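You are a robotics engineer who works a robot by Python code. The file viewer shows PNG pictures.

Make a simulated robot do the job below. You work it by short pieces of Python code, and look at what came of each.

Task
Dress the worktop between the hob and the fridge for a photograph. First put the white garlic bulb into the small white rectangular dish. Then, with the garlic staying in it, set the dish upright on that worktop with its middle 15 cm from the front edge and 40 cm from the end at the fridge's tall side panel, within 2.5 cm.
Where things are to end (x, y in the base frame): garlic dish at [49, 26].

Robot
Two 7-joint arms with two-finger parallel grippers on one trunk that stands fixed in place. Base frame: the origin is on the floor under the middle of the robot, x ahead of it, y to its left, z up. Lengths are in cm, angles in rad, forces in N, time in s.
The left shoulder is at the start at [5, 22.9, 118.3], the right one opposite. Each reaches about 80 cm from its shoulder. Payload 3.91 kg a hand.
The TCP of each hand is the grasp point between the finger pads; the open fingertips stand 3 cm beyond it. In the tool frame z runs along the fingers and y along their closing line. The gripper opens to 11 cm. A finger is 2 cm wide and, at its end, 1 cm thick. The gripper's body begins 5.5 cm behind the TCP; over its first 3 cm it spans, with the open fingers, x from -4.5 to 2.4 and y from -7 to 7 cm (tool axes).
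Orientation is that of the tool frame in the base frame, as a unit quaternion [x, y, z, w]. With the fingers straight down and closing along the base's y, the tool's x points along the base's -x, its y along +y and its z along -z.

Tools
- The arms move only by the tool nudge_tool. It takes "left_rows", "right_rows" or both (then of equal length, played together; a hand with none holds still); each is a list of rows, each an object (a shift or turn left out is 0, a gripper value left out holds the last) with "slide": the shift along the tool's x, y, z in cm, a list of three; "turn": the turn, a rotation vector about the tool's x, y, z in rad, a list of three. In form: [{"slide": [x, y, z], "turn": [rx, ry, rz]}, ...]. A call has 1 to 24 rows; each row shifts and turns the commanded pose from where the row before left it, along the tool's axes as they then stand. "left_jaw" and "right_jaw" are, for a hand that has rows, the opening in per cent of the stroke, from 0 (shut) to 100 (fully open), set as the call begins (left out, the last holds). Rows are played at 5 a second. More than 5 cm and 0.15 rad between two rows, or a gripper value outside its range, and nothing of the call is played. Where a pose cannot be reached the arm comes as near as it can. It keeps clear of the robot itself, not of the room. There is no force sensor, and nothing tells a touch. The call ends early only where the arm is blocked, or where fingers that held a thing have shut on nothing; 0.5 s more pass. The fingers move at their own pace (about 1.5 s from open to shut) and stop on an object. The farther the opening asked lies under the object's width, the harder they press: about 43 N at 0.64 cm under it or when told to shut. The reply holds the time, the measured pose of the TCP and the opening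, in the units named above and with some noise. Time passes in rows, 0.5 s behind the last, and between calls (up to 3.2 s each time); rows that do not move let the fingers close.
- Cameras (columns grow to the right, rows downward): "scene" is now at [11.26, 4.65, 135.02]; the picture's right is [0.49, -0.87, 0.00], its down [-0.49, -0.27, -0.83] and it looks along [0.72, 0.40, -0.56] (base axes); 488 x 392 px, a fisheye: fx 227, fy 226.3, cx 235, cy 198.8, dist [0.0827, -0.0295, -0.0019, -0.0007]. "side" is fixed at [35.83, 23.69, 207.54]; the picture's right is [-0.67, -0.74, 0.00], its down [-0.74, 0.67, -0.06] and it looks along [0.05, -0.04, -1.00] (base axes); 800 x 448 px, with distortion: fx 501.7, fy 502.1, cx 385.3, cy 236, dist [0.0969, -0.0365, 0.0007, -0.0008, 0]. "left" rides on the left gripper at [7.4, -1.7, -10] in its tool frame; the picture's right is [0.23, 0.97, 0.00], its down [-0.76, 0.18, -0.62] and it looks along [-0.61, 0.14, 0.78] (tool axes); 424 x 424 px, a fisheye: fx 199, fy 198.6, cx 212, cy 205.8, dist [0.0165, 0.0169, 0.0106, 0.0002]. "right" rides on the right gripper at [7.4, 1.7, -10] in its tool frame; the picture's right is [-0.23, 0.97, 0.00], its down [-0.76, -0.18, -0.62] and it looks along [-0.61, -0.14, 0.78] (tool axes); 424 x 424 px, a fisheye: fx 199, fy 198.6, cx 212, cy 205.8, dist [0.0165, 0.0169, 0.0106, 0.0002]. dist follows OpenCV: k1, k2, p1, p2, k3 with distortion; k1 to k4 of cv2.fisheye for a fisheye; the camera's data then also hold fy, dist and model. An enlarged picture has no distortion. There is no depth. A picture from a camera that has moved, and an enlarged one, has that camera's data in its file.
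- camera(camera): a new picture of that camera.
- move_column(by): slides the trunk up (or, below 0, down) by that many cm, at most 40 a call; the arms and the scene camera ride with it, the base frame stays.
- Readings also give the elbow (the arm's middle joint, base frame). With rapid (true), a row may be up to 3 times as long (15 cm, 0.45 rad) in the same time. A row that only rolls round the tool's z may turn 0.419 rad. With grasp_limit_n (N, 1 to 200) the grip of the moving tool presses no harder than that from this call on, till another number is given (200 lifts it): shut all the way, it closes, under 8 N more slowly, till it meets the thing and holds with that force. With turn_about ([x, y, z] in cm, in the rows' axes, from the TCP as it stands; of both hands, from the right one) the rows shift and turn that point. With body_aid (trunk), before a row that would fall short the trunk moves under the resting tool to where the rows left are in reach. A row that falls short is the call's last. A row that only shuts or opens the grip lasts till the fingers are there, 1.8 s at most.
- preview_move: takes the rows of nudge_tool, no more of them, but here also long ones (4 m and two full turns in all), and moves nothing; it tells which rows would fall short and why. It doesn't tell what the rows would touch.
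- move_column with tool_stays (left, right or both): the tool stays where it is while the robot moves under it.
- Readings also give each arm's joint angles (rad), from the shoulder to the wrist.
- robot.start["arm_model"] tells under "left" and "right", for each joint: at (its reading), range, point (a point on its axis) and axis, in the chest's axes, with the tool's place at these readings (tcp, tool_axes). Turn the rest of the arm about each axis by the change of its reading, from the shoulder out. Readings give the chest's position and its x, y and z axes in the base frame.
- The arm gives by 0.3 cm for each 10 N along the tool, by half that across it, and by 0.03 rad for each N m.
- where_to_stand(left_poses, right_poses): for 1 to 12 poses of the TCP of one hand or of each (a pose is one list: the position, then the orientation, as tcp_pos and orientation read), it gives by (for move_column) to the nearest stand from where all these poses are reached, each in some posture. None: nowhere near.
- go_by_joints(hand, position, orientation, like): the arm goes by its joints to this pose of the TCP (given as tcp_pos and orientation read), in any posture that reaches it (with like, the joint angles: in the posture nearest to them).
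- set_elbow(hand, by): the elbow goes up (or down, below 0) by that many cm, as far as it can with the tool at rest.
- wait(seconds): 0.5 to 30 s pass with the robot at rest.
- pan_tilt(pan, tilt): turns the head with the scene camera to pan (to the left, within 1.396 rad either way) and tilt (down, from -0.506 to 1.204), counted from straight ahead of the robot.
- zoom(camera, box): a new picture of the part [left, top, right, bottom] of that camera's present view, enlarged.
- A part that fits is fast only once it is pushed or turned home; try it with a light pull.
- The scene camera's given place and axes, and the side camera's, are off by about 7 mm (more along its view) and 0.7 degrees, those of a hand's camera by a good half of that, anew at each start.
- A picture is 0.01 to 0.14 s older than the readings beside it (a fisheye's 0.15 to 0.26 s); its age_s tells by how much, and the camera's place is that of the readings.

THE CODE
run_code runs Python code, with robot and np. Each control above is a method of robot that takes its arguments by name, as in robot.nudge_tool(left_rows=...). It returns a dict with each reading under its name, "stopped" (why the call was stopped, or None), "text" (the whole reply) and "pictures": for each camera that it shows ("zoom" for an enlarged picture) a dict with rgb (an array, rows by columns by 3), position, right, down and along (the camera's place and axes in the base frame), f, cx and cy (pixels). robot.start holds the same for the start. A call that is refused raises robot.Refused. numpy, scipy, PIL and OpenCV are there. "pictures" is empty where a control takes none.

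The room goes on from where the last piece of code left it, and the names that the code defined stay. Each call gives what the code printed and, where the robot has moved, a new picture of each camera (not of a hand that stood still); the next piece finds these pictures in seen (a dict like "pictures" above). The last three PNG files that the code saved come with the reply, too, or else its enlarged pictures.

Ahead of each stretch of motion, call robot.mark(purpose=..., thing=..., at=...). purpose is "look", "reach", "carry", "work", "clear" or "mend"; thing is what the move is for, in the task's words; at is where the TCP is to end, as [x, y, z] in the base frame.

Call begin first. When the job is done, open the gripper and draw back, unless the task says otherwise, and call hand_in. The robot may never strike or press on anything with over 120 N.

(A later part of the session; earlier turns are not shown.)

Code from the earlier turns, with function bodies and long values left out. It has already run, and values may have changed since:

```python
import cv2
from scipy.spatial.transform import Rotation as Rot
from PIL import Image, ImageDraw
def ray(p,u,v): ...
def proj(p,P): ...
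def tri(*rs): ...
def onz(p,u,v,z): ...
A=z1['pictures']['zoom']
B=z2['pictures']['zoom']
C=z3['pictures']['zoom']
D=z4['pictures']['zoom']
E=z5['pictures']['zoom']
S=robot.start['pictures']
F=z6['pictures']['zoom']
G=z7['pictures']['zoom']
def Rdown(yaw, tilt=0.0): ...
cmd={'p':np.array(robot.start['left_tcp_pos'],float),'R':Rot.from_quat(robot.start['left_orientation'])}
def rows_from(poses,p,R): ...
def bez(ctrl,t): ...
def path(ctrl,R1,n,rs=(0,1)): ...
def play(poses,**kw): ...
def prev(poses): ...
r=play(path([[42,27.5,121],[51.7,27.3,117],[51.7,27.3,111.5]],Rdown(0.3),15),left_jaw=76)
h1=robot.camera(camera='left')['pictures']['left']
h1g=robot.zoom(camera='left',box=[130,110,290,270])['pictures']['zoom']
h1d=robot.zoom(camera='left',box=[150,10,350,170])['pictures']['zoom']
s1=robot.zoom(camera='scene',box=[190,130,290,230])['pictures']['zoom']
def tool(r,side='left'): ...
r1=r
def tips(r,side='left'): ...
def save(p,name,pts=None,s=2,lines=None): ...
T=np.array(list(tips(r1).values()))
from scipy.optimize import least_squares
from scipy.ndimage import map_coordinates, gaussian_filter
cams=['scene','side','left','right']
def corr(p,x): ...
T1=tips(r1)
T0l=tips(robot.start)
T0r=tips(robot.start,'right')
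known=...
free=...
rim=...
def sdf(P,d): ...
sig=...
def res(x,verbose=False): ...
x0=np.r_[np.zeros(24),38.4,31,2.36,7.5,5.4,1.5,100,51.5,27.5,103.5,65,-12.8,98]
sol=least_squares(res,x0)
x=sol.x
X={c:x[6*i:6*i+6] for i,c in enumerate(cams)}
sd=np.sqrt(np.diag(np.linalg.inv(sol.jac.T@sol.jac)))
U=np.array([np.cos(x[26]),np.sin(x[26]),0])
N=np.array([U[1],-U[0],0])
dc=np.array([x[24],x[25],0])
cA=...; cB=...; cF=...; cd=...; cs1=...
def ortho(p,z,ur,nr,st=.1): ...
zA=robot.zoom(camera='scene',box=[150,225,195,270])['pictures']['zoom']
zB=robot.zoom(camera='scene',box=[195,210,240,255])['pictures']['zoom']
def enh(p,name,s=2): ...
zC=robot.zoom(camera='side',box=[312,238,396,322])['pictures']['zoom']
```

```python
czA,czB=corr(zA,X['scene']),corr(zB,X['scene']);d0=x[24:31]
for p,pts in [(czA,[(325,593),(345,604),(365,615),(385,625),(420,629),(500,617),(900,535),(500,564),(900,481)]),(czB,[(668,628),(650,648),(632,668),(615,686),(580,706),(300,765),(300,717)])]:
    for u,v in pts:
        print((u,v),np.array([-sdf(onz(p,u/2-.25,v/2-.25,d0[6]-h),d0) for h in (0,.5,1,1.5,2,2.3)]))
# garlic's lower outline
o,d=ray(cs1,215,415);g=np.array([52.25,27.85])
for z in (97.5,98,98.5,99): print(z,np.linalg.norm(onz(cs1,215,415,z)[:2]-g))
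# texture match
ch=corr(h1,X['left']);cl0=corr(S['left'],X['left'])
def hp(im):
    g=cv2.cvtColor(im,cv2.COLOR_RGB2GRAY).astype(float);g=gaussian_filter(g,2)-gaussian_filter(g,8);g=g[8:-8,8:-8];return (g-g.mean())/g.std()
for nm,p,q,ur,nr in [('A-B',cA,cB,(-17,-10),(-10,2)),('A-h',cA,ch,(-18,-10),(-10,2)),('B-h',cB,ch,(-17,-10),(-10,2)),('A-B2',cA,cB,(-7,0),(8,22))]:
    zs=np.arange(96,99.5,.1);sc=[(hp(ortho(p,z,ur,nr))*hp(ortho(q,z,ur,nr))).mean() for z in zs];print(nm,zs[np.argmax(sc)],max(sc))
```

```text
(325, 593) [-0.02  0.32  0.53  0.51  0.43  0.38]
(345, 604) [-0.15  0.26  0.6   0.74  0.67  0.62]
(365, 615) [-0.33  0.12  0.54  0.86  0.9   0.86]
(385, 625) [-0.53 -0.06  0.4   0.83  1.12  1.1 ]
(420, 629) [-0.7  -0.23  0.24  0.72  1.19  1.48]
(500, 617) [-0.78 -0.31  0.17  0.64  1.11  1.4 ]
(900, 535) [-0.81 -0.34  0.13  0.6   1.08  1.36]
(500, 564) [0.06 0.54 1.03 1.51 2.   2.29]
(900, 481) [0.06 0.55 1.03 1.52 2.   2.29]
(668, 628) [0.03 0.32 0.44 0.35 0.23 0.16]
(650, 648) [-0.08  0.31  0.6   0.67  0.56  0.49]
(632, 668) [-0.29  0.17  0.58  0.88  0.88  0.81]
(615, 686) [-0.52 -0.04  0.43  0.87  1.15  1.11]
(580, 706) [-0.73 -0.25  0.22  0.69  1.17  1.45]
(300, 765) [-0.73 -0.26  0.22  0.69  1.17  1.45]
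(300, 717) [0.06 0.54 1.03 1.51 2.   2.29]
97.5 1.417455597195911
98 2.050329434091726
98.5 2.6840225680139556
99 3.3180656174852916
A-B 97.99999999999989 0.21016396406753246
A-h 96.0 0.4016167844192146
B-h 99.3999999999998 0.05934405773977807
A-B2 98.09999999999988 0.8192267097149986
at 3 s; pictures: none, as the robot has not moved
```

```python
robot.mark(purpose='reach',thing='white garlic bulb',at=[52.3,27.85,101.8])
r=play(path([[52.3,27.85,108],[52.3,27.85,106],[52.3,27.85,101.8]],Rdown(0.3),7))
r=play([(cmd['p'],cmd['R'])],left_jaw=0,grasp_limit_n=15)
r2=r
s2=robot.zoom(camera='scene',box=[195,165,275,245])['pictures']['zoom']
h2=robot.zoom(camera='left',box=[130,90,290,250])['pictures']['zoom']
```

```text
time_s: 5.2
left_tcp_pos: [52.16, 27.87, 101.78]
left_orientation: [-0.147, 0.989, 0.002, -0.002]
left_gripper_width: 8.42
left_joint angles: [-1.016, 2.47, 0.768, 1.485, -1.079, 1.22, -2.299]
left_elbow: [27.15, 41.15, 130.66]
right_tcp_pos: [28.7, 2.11, 124.78]
right_orientation: [-0.001, 1.0, 0.0, 0.0]
right_gripper_width: 11.0
right_joint angles: [1.99, 0.129, -1.129, 1.716, -1.047, 1.955, -1.356]
right_elbow: [32.98, -24.9, 131.89]
left joints allow a turn about the tool's z of: [0.698, -5.236]
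trunk travel left (down, up): [-40.3, 10.0]
chest position: [0.05, 0.1, 118.35]
chest axes: [[1.0, 0.0, 0.0], [0.0, 1.0, 0.0], [0.0, 0.0, 1.0]]
head pan, tilt: [0.508, 0.592]
stopped None err [-0.14  0.02 -0.02] [-0.26  0.19  0.28]
time_s: 7.7
left_tcp_pos: [52.16, 27.87, 101.75]
left_orientation: [-0.147, 0.989, 0.002, -0.002]
left_gripper_width: 5.4
left_joint angles: [-1.018, 2.47, 0.768, 1.485, -1.079, 1.218, -2.299]
left_elbow: [27.15, 41.15, 130.66]
right_tcp_pos: [28.7, 2.11, 124.78]
right_orientation: [-0.001, 1.0, 0.0, 0.0]
right_gripper_width: 11.0
right_joint angles: [1.99, 0.129, -1.129, 1.716, -1.047, 1.955, -1.356]
right_elbow: [32.98, -24.9, 131.89]
left joints allow a turn about the tool's z of: [0.698, -5.236]
trunk travel left (down, up): [-40.3, 10.0]
chest position: [0.05, 0.1, 118.35]
chest axes: [[1.0, 0.0, 0.0], [0.0, 1.0, 0.0], [0.0, 0.0, 1.0]]
head pan, tilt: [0.508, 0.592]
stopped None err [-0.14  0.02 -0.05] [-0.26  0.19  0.28]
at 8 s; pictures: scene, left, side, 023_zoom.png, 024_zoom.png
```

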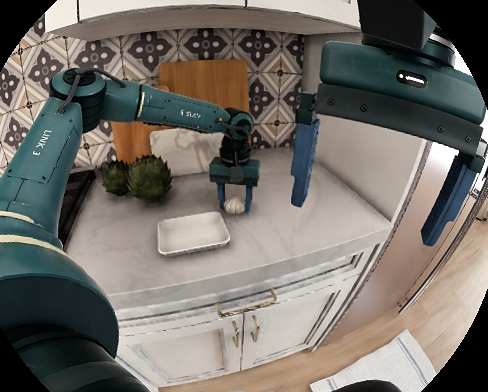

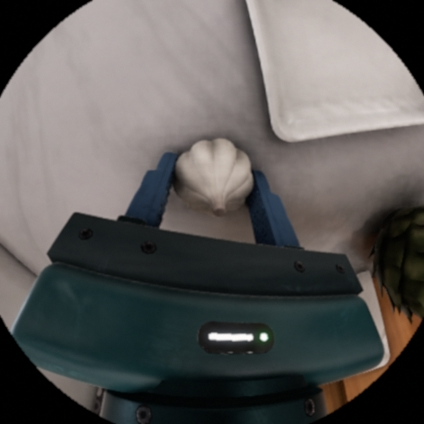

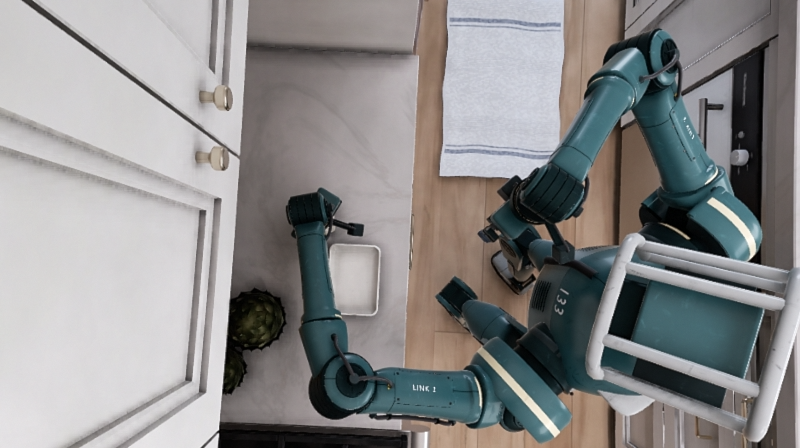

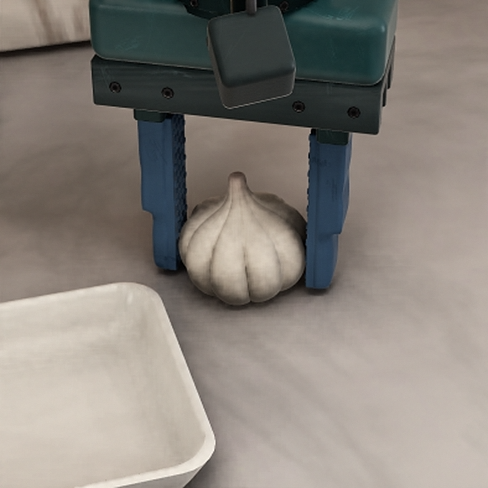

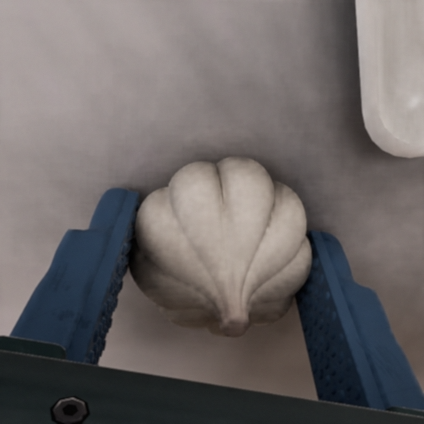

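```python
gp=dc+0.5*N+[0.1,0,102.2]
robot.mark(purpose='carry',thing='white garlic bulb',at=[float(v) for v in gp])
r=play(path([[52.3,27.85,110.5],gp+[0,0,8.3],gp],Rdown(0.3),16))
r3=r
s3=robot.zoom(camera='scene',box=[150,185,240,275])['pictures']['zoom']
h3=robot.zoom(camera='left',box=[100,70,320,270])['pictures']['zoom']
```

```text
time_s: 10.0
left_tcp_pos: [45.22, 29.93, 108.34]
left_orientation: [-0.15, 0.989, -0.003, 0.001]
left_gripper_width: 4.1
left_joint angles: [-0.745, 2.264, 0.745, 1.768, -1.105, 1.363, -2.211]
left_elbow: [20.41, 45.96, 132.55]
right_tcp_pos: [28.71, 2.12, 124.78]
right_orientation: [0.0, 1.0, 0.0, 0.0]
right_gripper_width: 11.0
right_joint angles: [1.99, 0.129, -1.129, 1.717, -1.049, 1.955, -1.356]
right_elbow: [33.01, -24.98, 131.33]
left joints allow a turn about the tool's z of: [0.873, -5.411]
trunk travel left (down, up): [-40.3, 10.0]
chest position: [0.05, 0.11, 118.4]
chest axes: [[1.0, 0.0, -0.0001], [0.0, 1.0, -0.0001], [0.0001, 0.0001, 1.0]]
head pan, tilt: [0.508, 0.592]
stopped in row 9 (left hand): the held thing left the tool; the commanded pose is now the measured one
stopped stopped in row 9 (left hand): the held thing left the tool; the commanded pose is now the measured one err [ 5.89 -1.51  6.14] [ 0.36 -0.06 -0.06]
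at 10 s; pictures: scene, left, side, 027_zoom.png, 028_zoom.png
```

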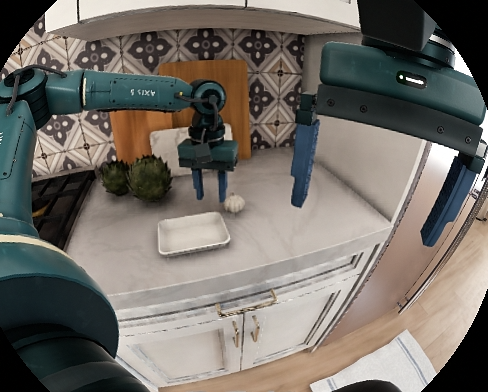

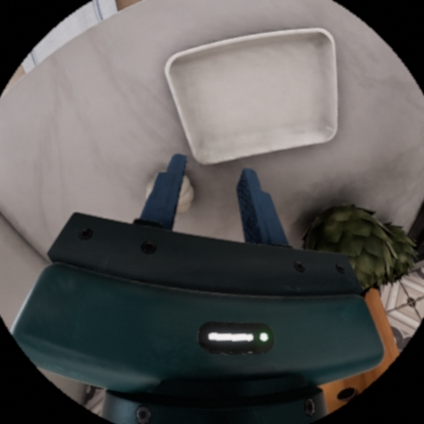

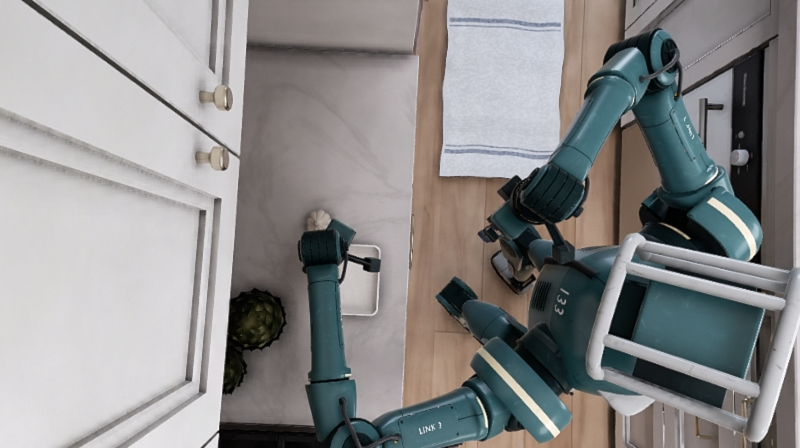

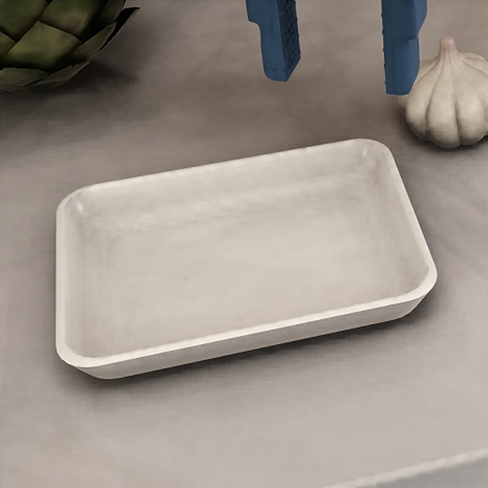

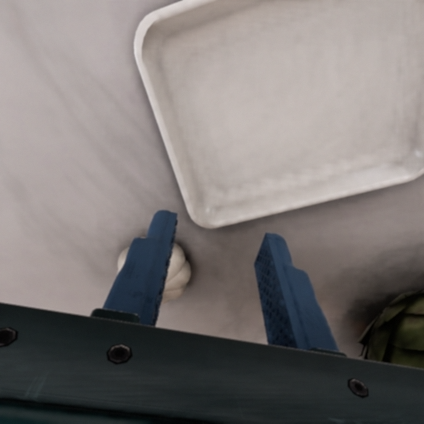

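```python
cmd['p'],cmd['R'],_=tool(r3)
g1=robot.zoom(camera='side',box=[280,185,360,260])['pictures']['zoom']
g2=robot.zoom(camera='scene',box=[212,182,256,226])['pictures']['zoom']
save(g1,'a.png',s=1);save(g2,'b.png')
ch2=corr(h2,X['left']);cs2=corr(s2,X['scene'])
print('tip held',tri(ray(ch2,234,326),ray(cs2,237,175)))
print('centre held',tri(ray(ch2,221,243),ray(cs2,243,248)))
T2=np.array(list(tips(r2).values()))
save(ch2,'c1.png',proj(ch2,T2));save(cs2,'c2.png',proj(cs2,T2))
im=Image.new('RGB',(848+976,976));im.paste(Image.open('c1.png'),(0,0));im.paste(Image.open('c2.png'),(848,0));
import os;os.remove('c1.png');os.remove('c2.png');im.save('c.png')
```

```text
tip held (array([ 52.01,  27.91, 103.21]), [0.02, 0.02])
centre held (array([51.81, 27.49, 99.81]), [0.05, 0.05])
at 12 s; pictures: a.png, b.png, c.png
```

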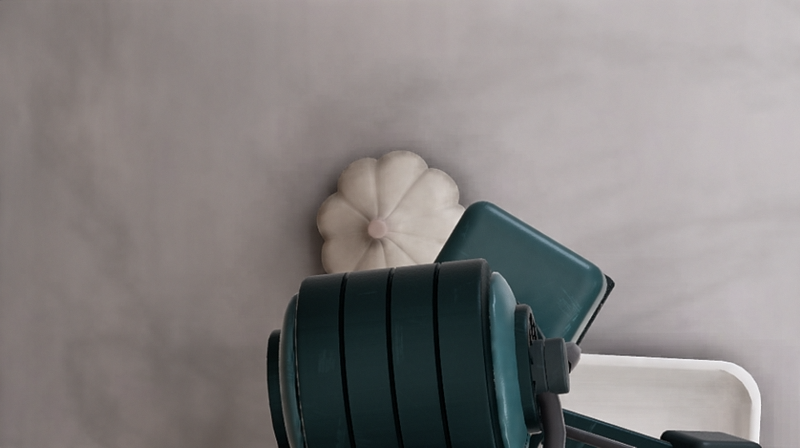

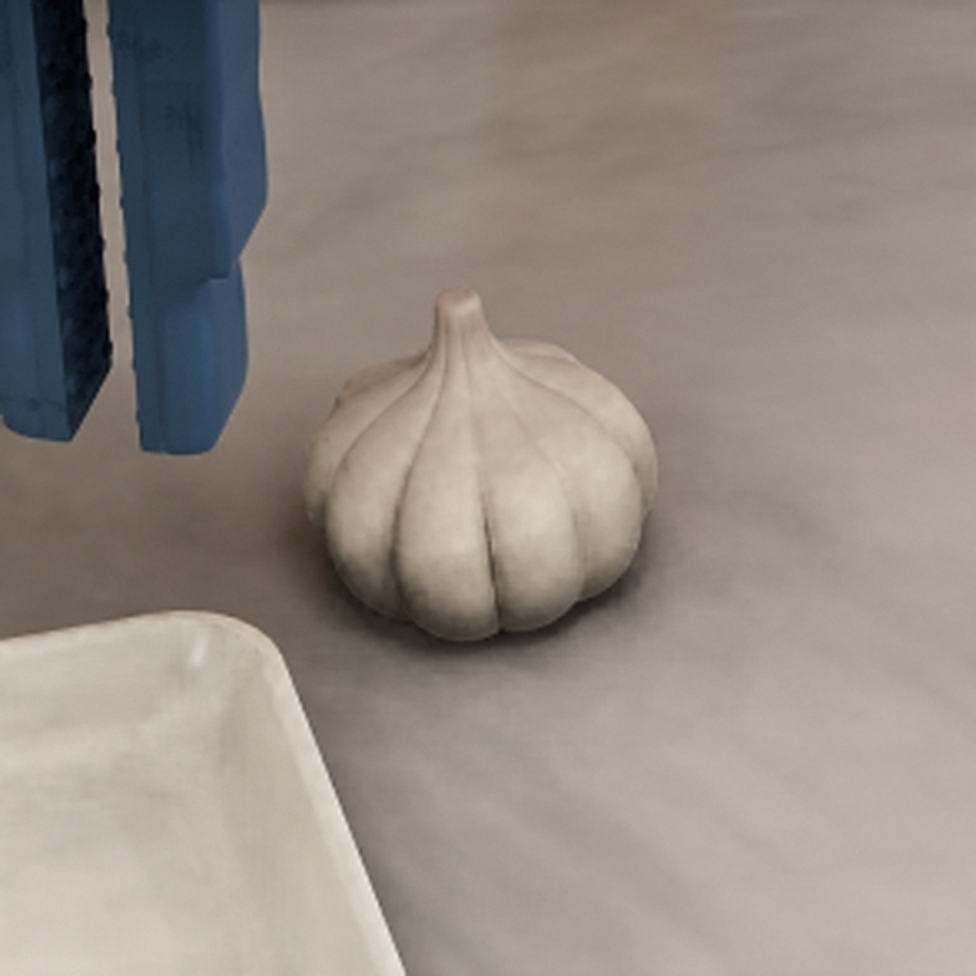

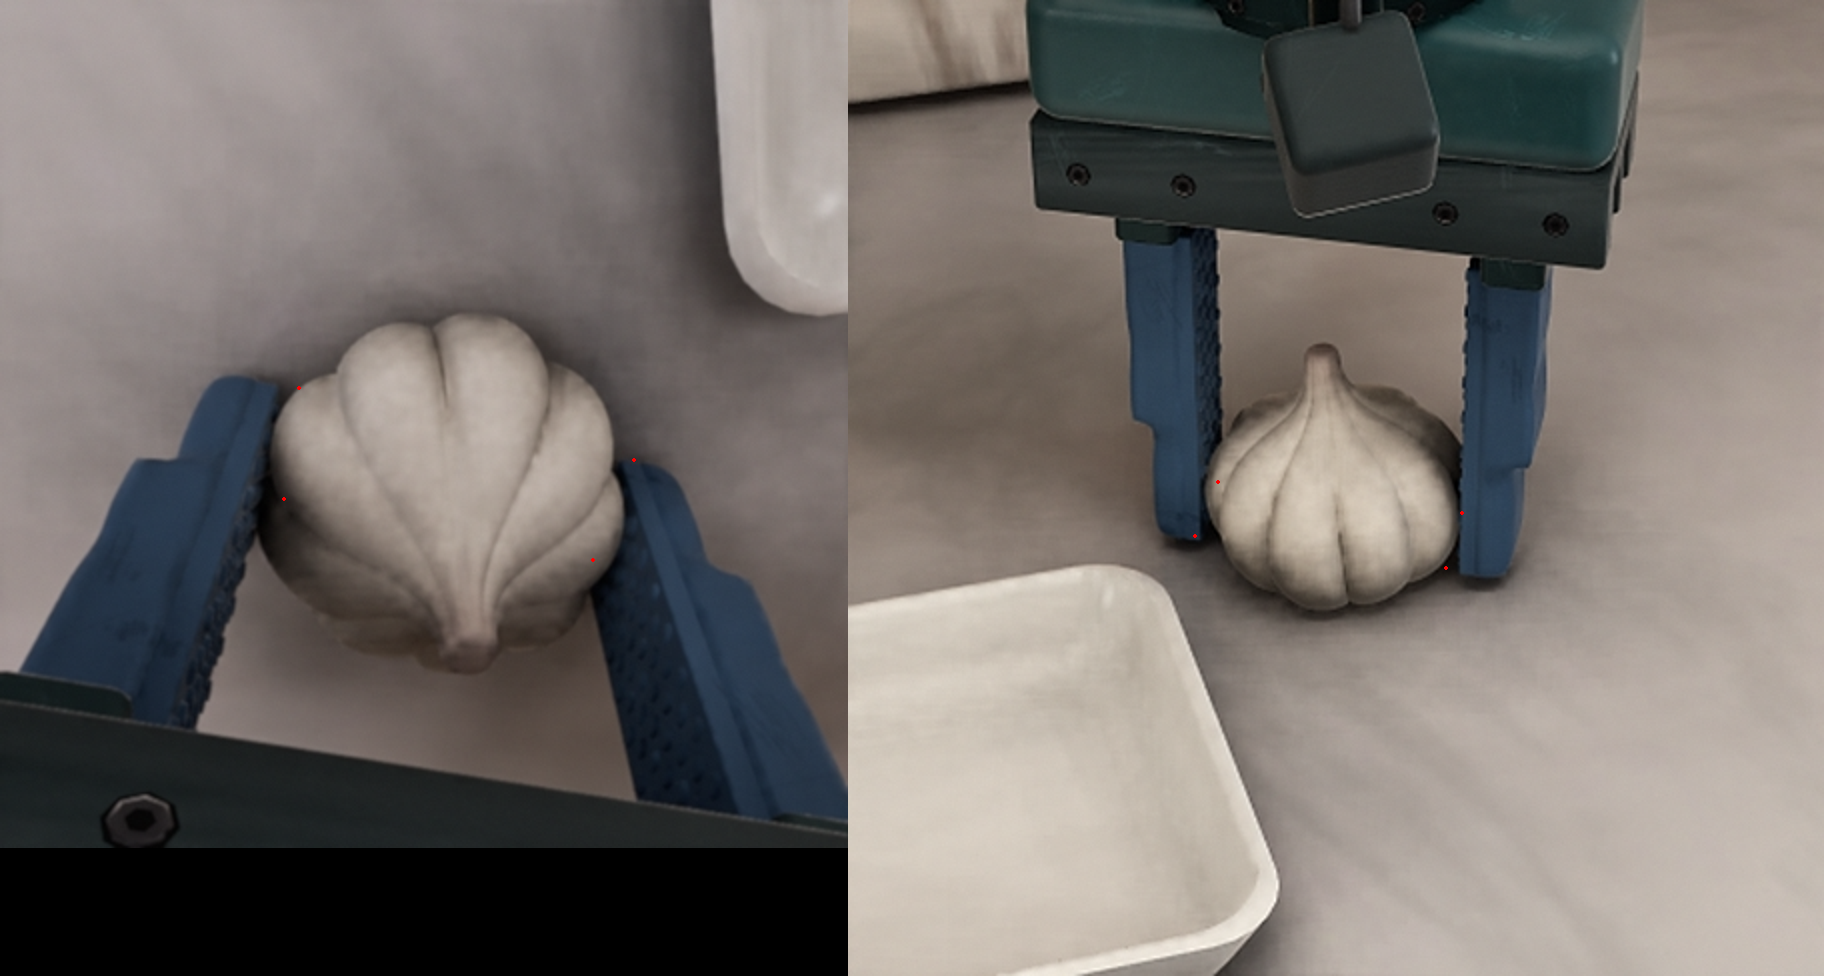

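```python
cg1,cg2=corr(g1,X['side']),corr(g2,X['scene'])
print('tip',tri(ray(cg1,377,229),ray(cg2,229,148.5)))
gc,e=tri(ray(cg1,393,227),ray(cg2,240.5,240));print('centre',gc,e)
for uv in [(403,151),(449,177),(349,164),(319,211),(326,262),(378,158),(428,168),(338,191),(324,239),(459,204)]:
    v=onz(cg1,*uv,99.6)-gc;print(uv,np.degrees(np.arctan2(v[1],v[0])).round(0),np.linalg.norm(v[:2]).round(2))
cs3=corr(s3,X['scene']);print(onz(cs3,447,40,103.1))
ch3=corr(h3,X['left'])
print([round(sdf(onz(ch3,u,v,d0[6]),d0),2) for u,v in [(134,55),(188,213),(220,227),(410,181),(180,1)]])
```

```text
tip (array([ 52.64,  28.76, 103.09]), [0.01, 0.01])
centre [52.85 28.47 99.6 ] [0.03, 0.03]
(403, 151) -49.0 2.82
(449, 177) -90.0 2.74
(349, 164) -8.0 2.82
(319, 211) 35.0 2.74
(326, 262) 75.0 2.7
(378, 158) -30.0 2.6
(428, 168) -72.0 2.51
(338, 191) 14.0 2.4
(324, 239) 57.0 2.52
(459, 204) -112.0 2.54
[ 52.56  28.75 103.1 ]
[np.float64(0.03), np.float64(0.01), np.float64(-0.01), np.float64(0.04), np.float64(0.16)]
at 12 s; pictures: none, as the robot has not moved
```

```python
def play(poses,**kw):
    rows=rows_from(poses,cmd['p'],cmd['R'])
    r=robot.nudge_tool(left_rows=rows,**kw)
    cmd['p'],cmd['R']=poses[-1]
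    print(r['time_s'],r['left_tcp_pos'],'w',r['left_gripper_width'],'elbow',r['left_elbow'],'stopped',r['stopped'],'err',np.array(r['left_tcp_pos'])-cmd['p'],(cmd['R'].inv()*Rot.from_quat(r['left_orientation'])).as_rotvec()*57.3)
    if r['stopped']: cmd['p'],cmd['R'],_=tool(r)
    return r
gq=np.array([52.97,28.5,101.2])
robot.mark(purpose='mend',thing='white garlic bulb',at=[float(v) for v in gq])
r=play(path([gq+[0,0,8.5],gq+[0,0,6]],Rdown(0.33),7),left_jaw=72,grasp_limit_n=200)
if r['left_gripper_width']>7.3 and not r['stopped']:
    r=play(path([gq],Rdown(0.33),6))
    h4a=robot.zoom(camera='left',box=[130,90,290,250])['pictures']['zoom']
    r=play([(cmd['p'],cmd['R'])],left_jaw=0,grasp_limit_n=30)
    r4=r
    s4=robot.zoom(camera='scene',box=[205,175,265,235])['pictures']['zoom']
    h4=robot.zoom(camera='left',box=[130,90,290,250])['pictures']['zoom']
```

```text
14.2 [52.9, 28.3, 107.24] w 7.95 elbow [25.85, 41.02, 132.17] stopped None err [-0.07 -0.2   0.04] [-0.13  0.09  0.02]
15.8 [52.91, 28.44, 101.34] w 7.94 elbow [27.43, 40.85, 130.06] stopped None err [-0.06 -0.06  0.14] [-0.11 -0.02  0.02]
17.2 [52.88, 28.44, 101.34] w 5.36 elbow [27.5, 41.01, 130.18] stopped None err [-0.09 -0.06  0.14] [-0.11 -0.02  0.15]
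at 17 s; pictures: scene, left, side, 034_zoom.png, 036_zoom.png, 037_zoom.png
```

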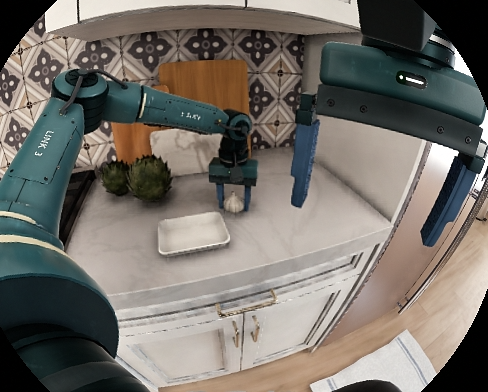

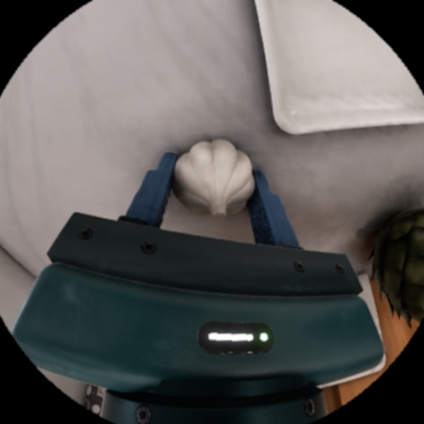

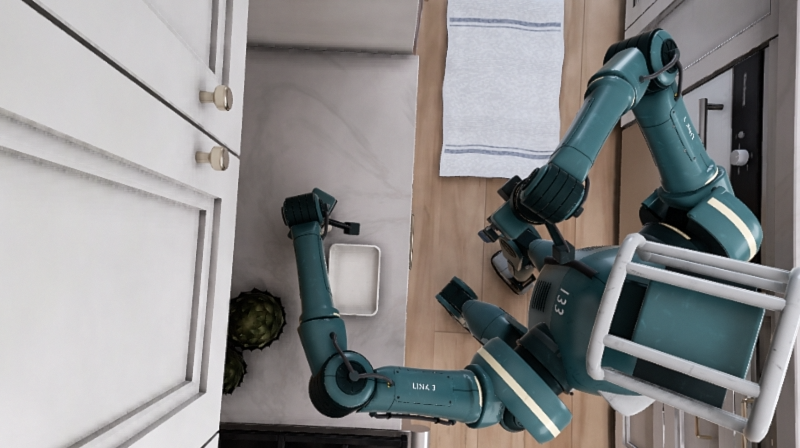

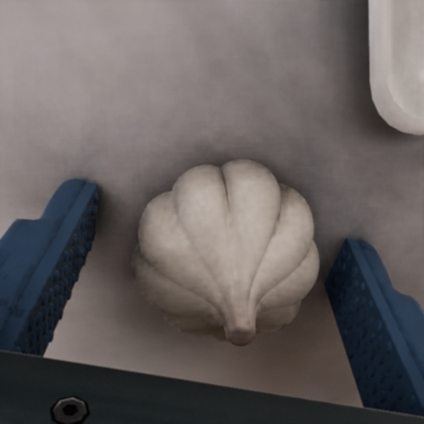

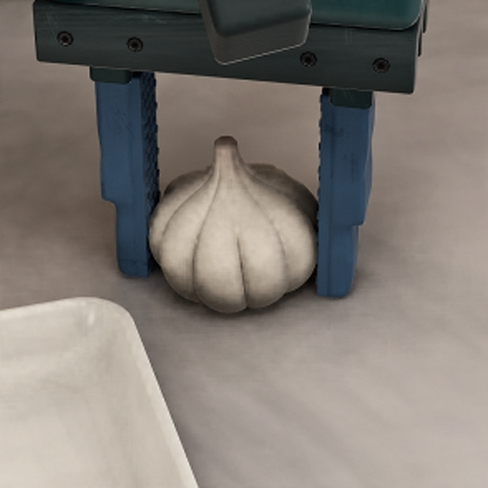

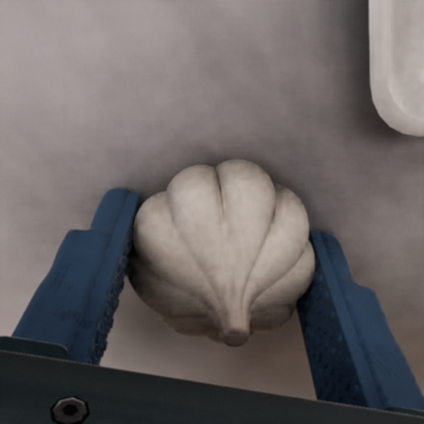

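```python
gp=dc+0.5*N+[0.05,0.1,101.8]
robot.mark(purpose='carry',thing='white garlic bulb',at=[float(v) for v in gp])
r=play(path([gq+[0,0,2.5]],Rdown(0.33),5))
r5=r
s5=robot.zoom(camera='scene',box=[205,175,265,235])['pictures']['zoom']
h5=robot.zoom(camera='left',box=[130,90,290,250])['pictures']['zoom']
```

```text
18.6 [52.85, 28.48, 103.7] w 5.36 elbow [26.71, 40.98, 130.66] stopped None err [-0.12 -0.02  0.  ] [-0.11 -0.02  0.15]
at 19 s; pictures: scene, left, side, 040_zoom.png, 041_zoom.png
```

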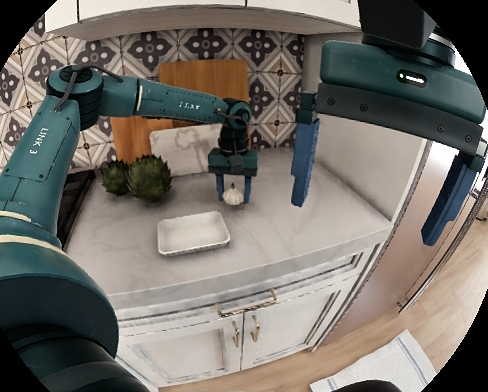

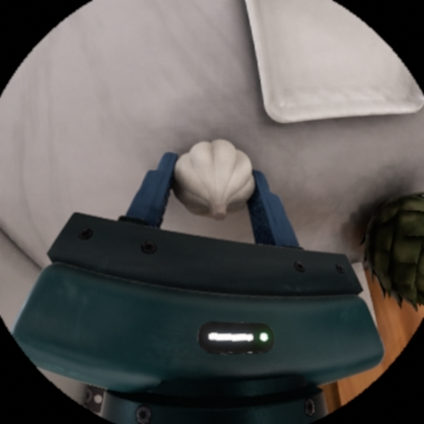

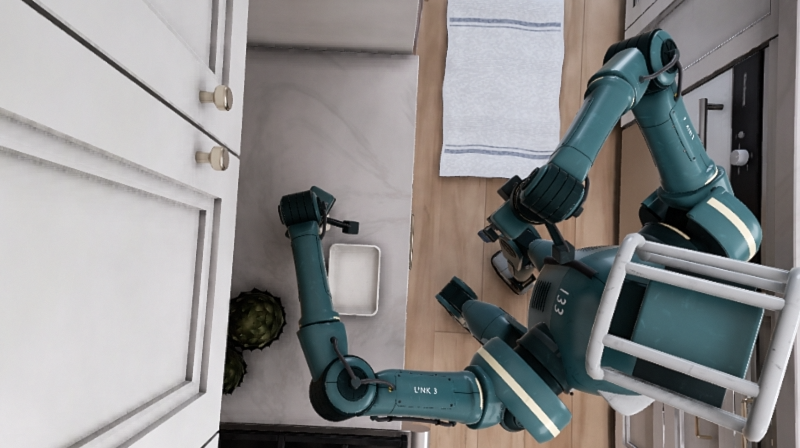

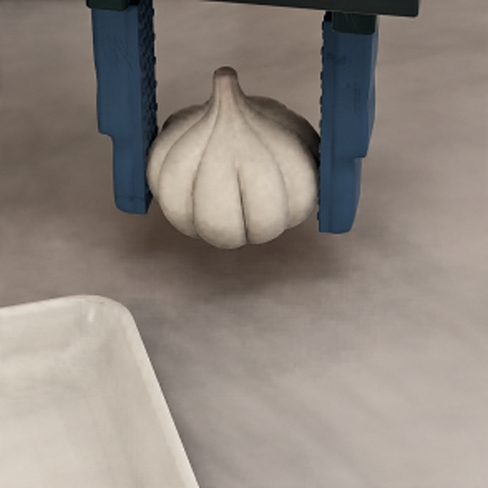

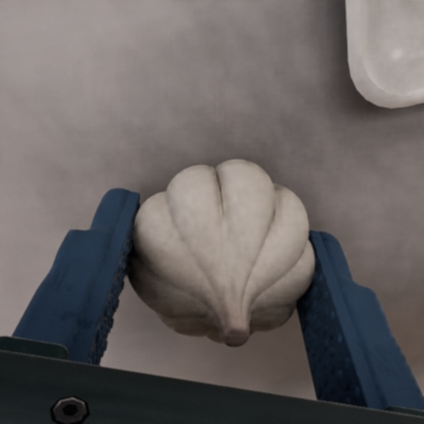

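```python
r=play(path([gq+[0,0,6],gp+[0,0,7],gp],Rdown(0.33),15))
r6=r
s6=robot.zoom(camera='scene',box=[150,185,240,275])['pictures']['zoom']
h6=robot.zoom(camera='left',box=[130,90,290,250])['pictures']['zoom']
```

```text
22.0 [39.33, 31.52, 101.81] w 5.36 elbow [16.9, 49.38, 129.58] stopped None err [ 0.05 -0.02  0.01] [-0.26  0.19  0.04]
at 22 s; pictures: scene, left, side, 044_zoom.png, 045_zoom.png
```

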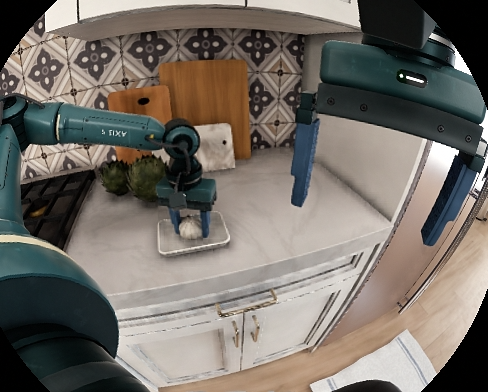

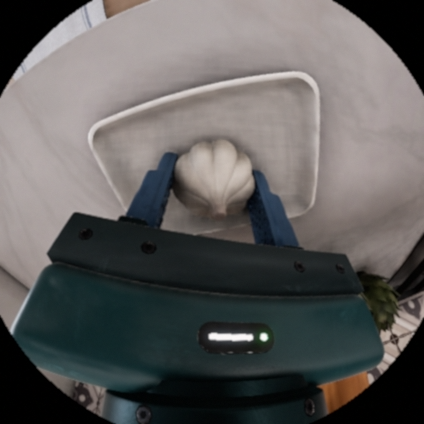

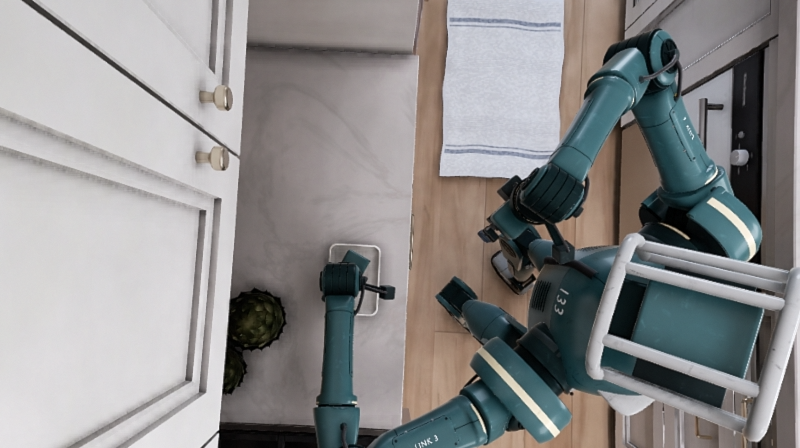

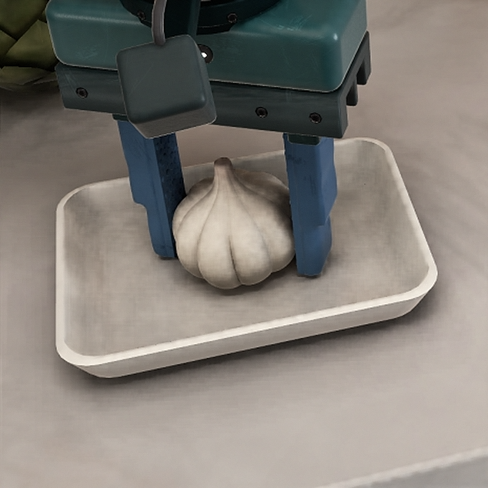

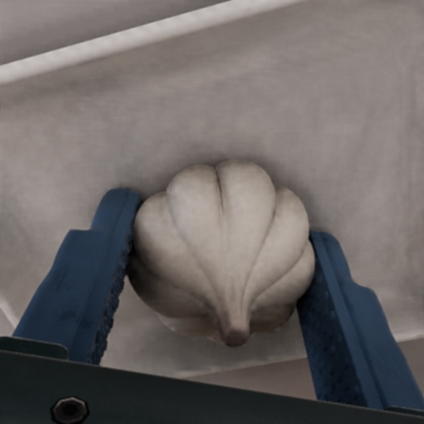

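```python
print(r6['text'])
yawd=d0[2]-np.pi
Rg=Rdown(yawd,-0.51);tz=Rg.apply([0,0,1]);ty=Rg.apply([0,1,0])
rimp=dc-5.35*N+[0,0,d0[6]]
pg=rimp+(1.15-3)*tz
corner=x[34:37]
print('goal by measure',onz(corr(C,X['side']),686,168,97.9)+40*U+15*N,onz(corr(D,X['scene']),313,316,97.9)+40*U+15*N)
goal=np.array([48.7,26.05,0]);sh=goal-dc
print(yawd,pg,sh)
prev([(gp+[0,0,7],Rdown(0.33)),(pg-4*tz,Rg),(pg,Rg),(pg+[0,0,2],Rg),(pg+sh+[0,0,2],Rg),(pg+sh,Rg),(pg+sh-8*tz,Rg)])
ch6=corr(seen['left'],X['left'])
def rimpts(d,inset=0):
    out=[];uu=np.array([np.cos(d[2]),np.sin(d[2]),0]);nn=np.array([uu[1],-uu[0],0]);c=np.array([d[0],d[1],d[6]])
    for s in(-1,1):
        for t in np.linspace(-1,1,9):
            out.append(c+s*(d[3]-inset)*uu+t*(d[4]-d[5])*nn);out.append(c+s*(d[4]-inset)*nn+t*(d[3]-d[5])*uu)
    return np.array(out)
save(ch6,'a.png',proj(ch6,rimpts(d0)),s=3)
ra=dict(r4);ra['left_gripper_width']=7.94
c4=corr(h4a,X['left']);save(c4,'b.png',proj(c4,np.array(list(tips(ra).values()))))
```

```text
time_s: 22.0
left_tcp_pos: [39.33, 31.52, 101.81]
left_orientation: [-0.164, 0.987, 0.002, -0.002]
left_gripper_width: 5.36
left_joint angles: [-0.7, 2.087, 0.599, 2.032, -1.285, 1.26, -2.08]
left_elbow: [16.9, 49.38, 129.58]
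right_tcp_pos: [28.7, 2.12, 124.78]
right_orientation: [-0.001, 1.0, 0.0, 0.0]
right_gripper_width: 11.0
right_joint angles: [1.99, 0.129, -1.129, 1.716, -1.047, 1.955, -1.356]
right_elbow: [32.97, -24.84, 131.57]
left joints allow a turn about the tool's z of: [0.873, -5.236]
trunk travel left (down, up): [-40.3, 10.0]
chest position: [-0.11, -0.03, 118.19]
chest axes: [[1.0, 0.0, 0.0], [0.0, 1.0, 0.0], [0.0, 0.0, 1.0]]
head pan, tilt: [0.508, 0.592]
goal by measure [48.15 26.07 97.9 ] [48.6  26.01 97.9 ]
-0.7859562943511111 [ 34.45  26.67 101.56] [ 9.82 -5.04  0.  ]
left hand would fall short: row 2 (row 2: joint 4 at its end (1 is at the shoulder); short by 0.4 cm and 0.035 rad; another posture of the arm reaches the last pose; with body_aid the robot looks for a place from which the rows are in reach)
at 22 s; pictures: scene, side, a.png, b.png
```

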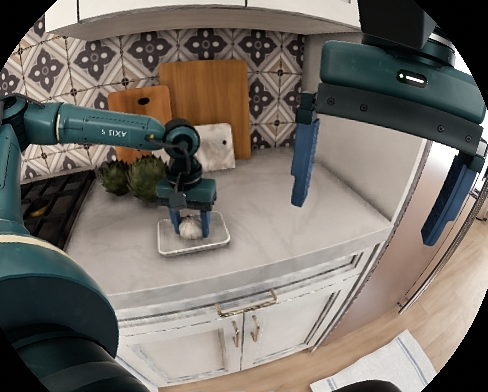

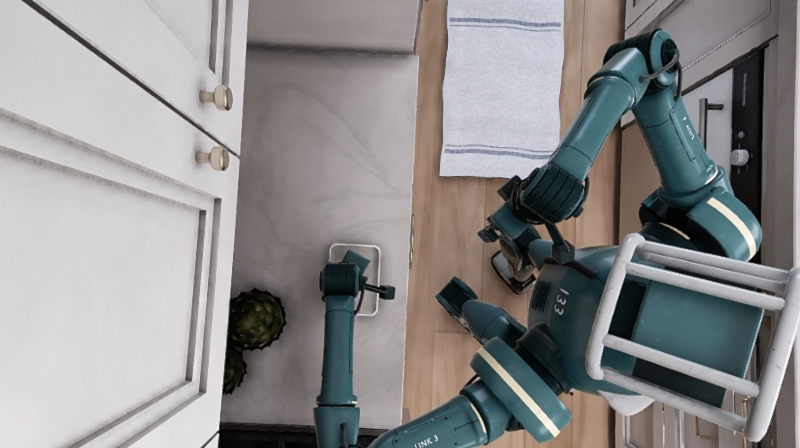

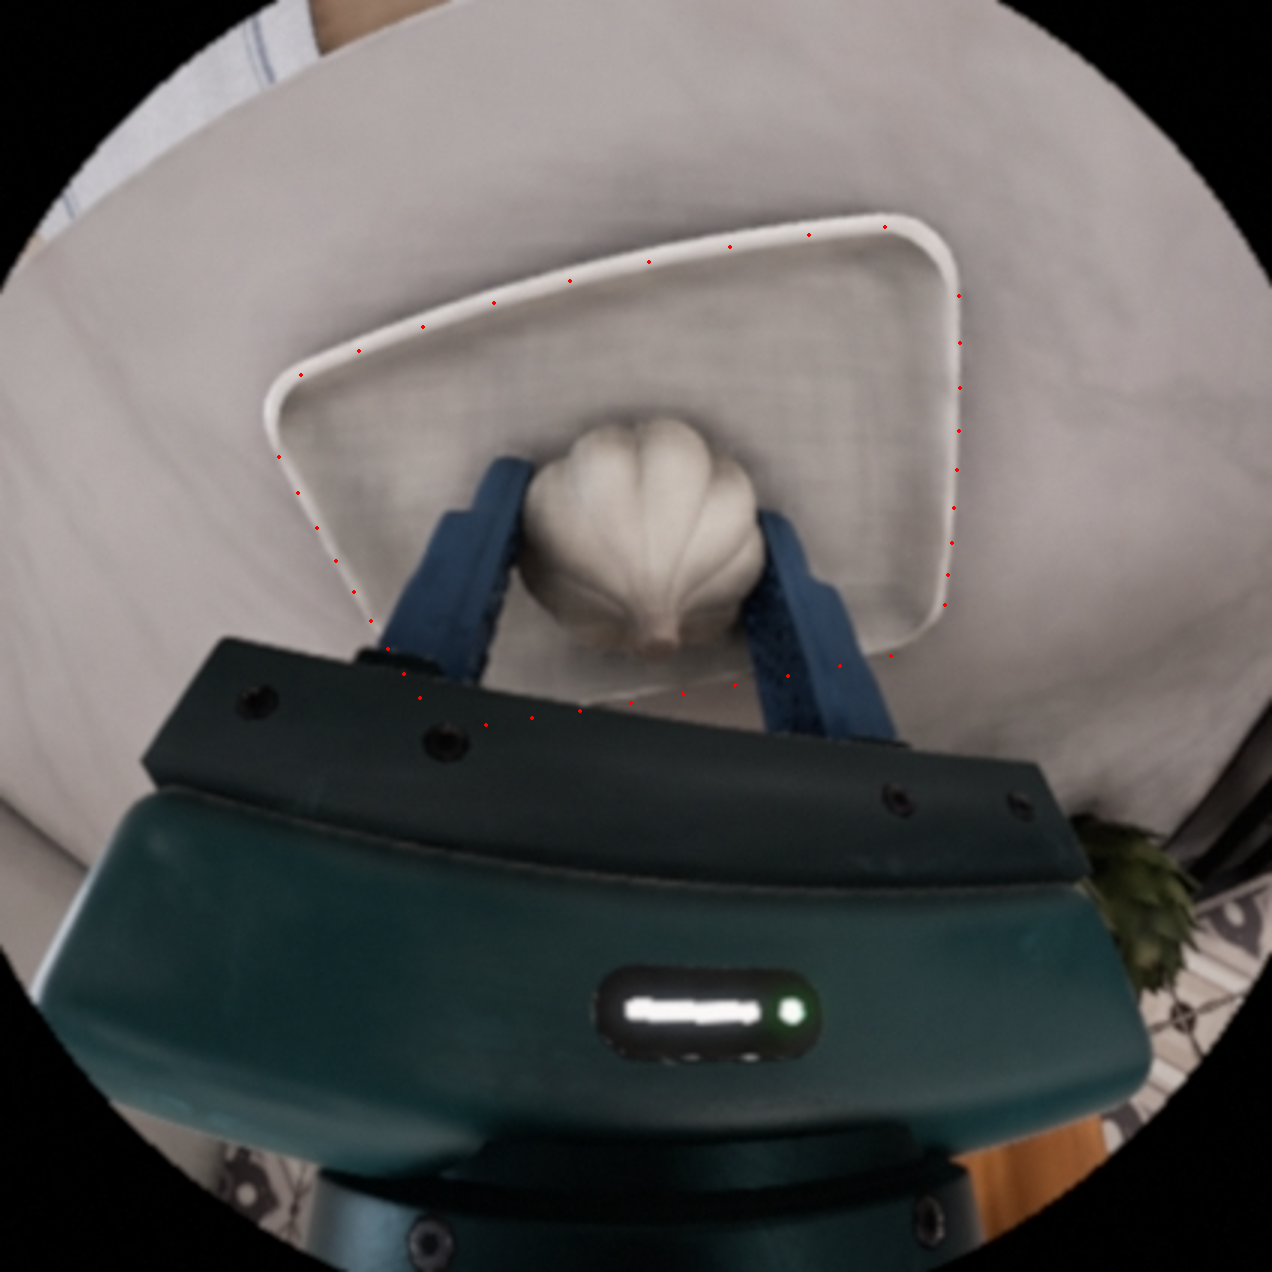

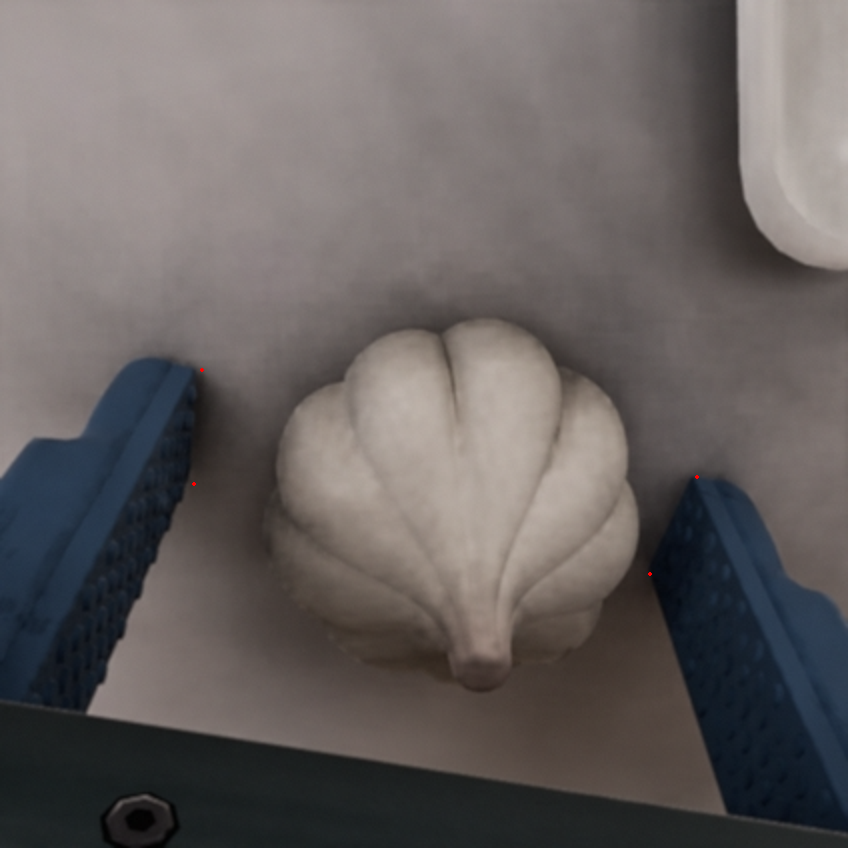

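```python
pr,Rr,_=tool(r6,'right')
poses=[(pg-5*tz,Rg),(pg,Rg),(pg+[0,0,2],Rg),(pg+sh+[0,0,2],Rg),(pg+sh,Rg),(pg+sh-8*tz,Rg)]
print(robot.preview_move(right_rows=rows_from(poses,pr,Rr))['text'])
print(robot.where_to_stand(right_poses=[[float(v) for v in np.r_[p,R.as_quat()]] for p,R in poses])['text'])
for du in (0,-1,-2):
    q=pg+du*U
    prev([(gp+[0,0,7],Rdown(0.33)),(q-2.5*tz,Rg),(q,Rg),(q+[0,0,2],Rg),(q+sh+[0,0,2],Rg),(q+sh,Rg),(q+sh-8*tz,Rg)])
```

```text
every row is in reach
by: 0.0
every row is in reach
every row is in reach
every row is in reach
at 22 s; pictures: scene, side
```

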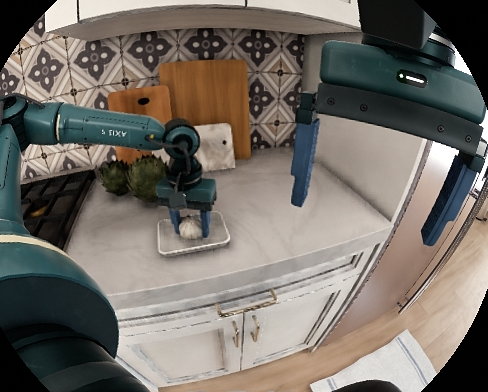

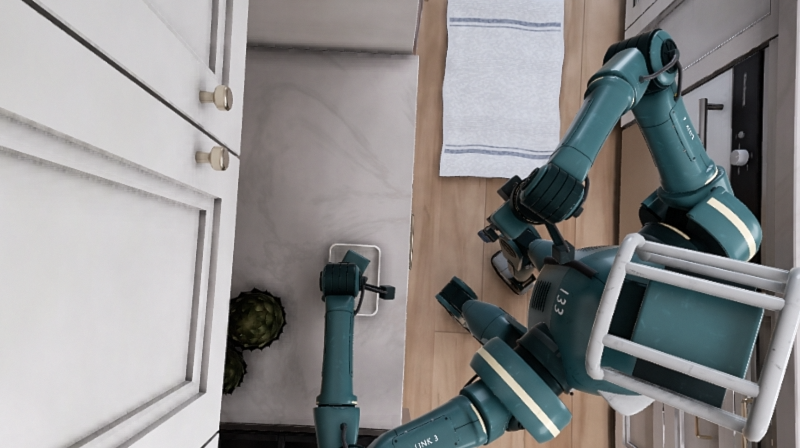

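```python
up=gp+[0,0,6]
robot.mark(purpose='clear',thing='white garlic bulb',at=[float(v) for v in up])
r=play([(cmd['p'],cmd['R'])],left_jaw=64)
print(r['left_gripper_width'])
if r['left_gripper_width']>6.4:
    r=play(path([up],cmd['R'],5))
r7=r
s7=robot.zoom(camera='scene',box=[150,185,240,275])['pictures']['zoom']
h7=robot.zoom(camera='left',box=[110,50,310,220])['pictures']['zoom']
c7=corr(h7,X['left']);save(c7,'a.png',proj(c7,rimpts(d0)))
cs7=corr(s7,X['scene']);save(cs7,'b.png',proj(cs7,np.r_[rimpts(d0),np.array(list(tips(r7).values()))]))
```

```text
22.8 [39.33, 31.52, 101.8] w 7.05 elbow [16.9, 49.38, 129.58] stopped None err [ 0.05 -0.02  0.  ] [-0.26  0.19  0.04]
7.05
24.2 [39.14, 31.55, 107.84] w 7.05 elbow [15.68, 49.11, 131.56] stopped None err [-0.14  0.01  0.04] [-0.26  0.19  0.04]
at 24 s; pictures: scene, left, side, a.png, b.png
```

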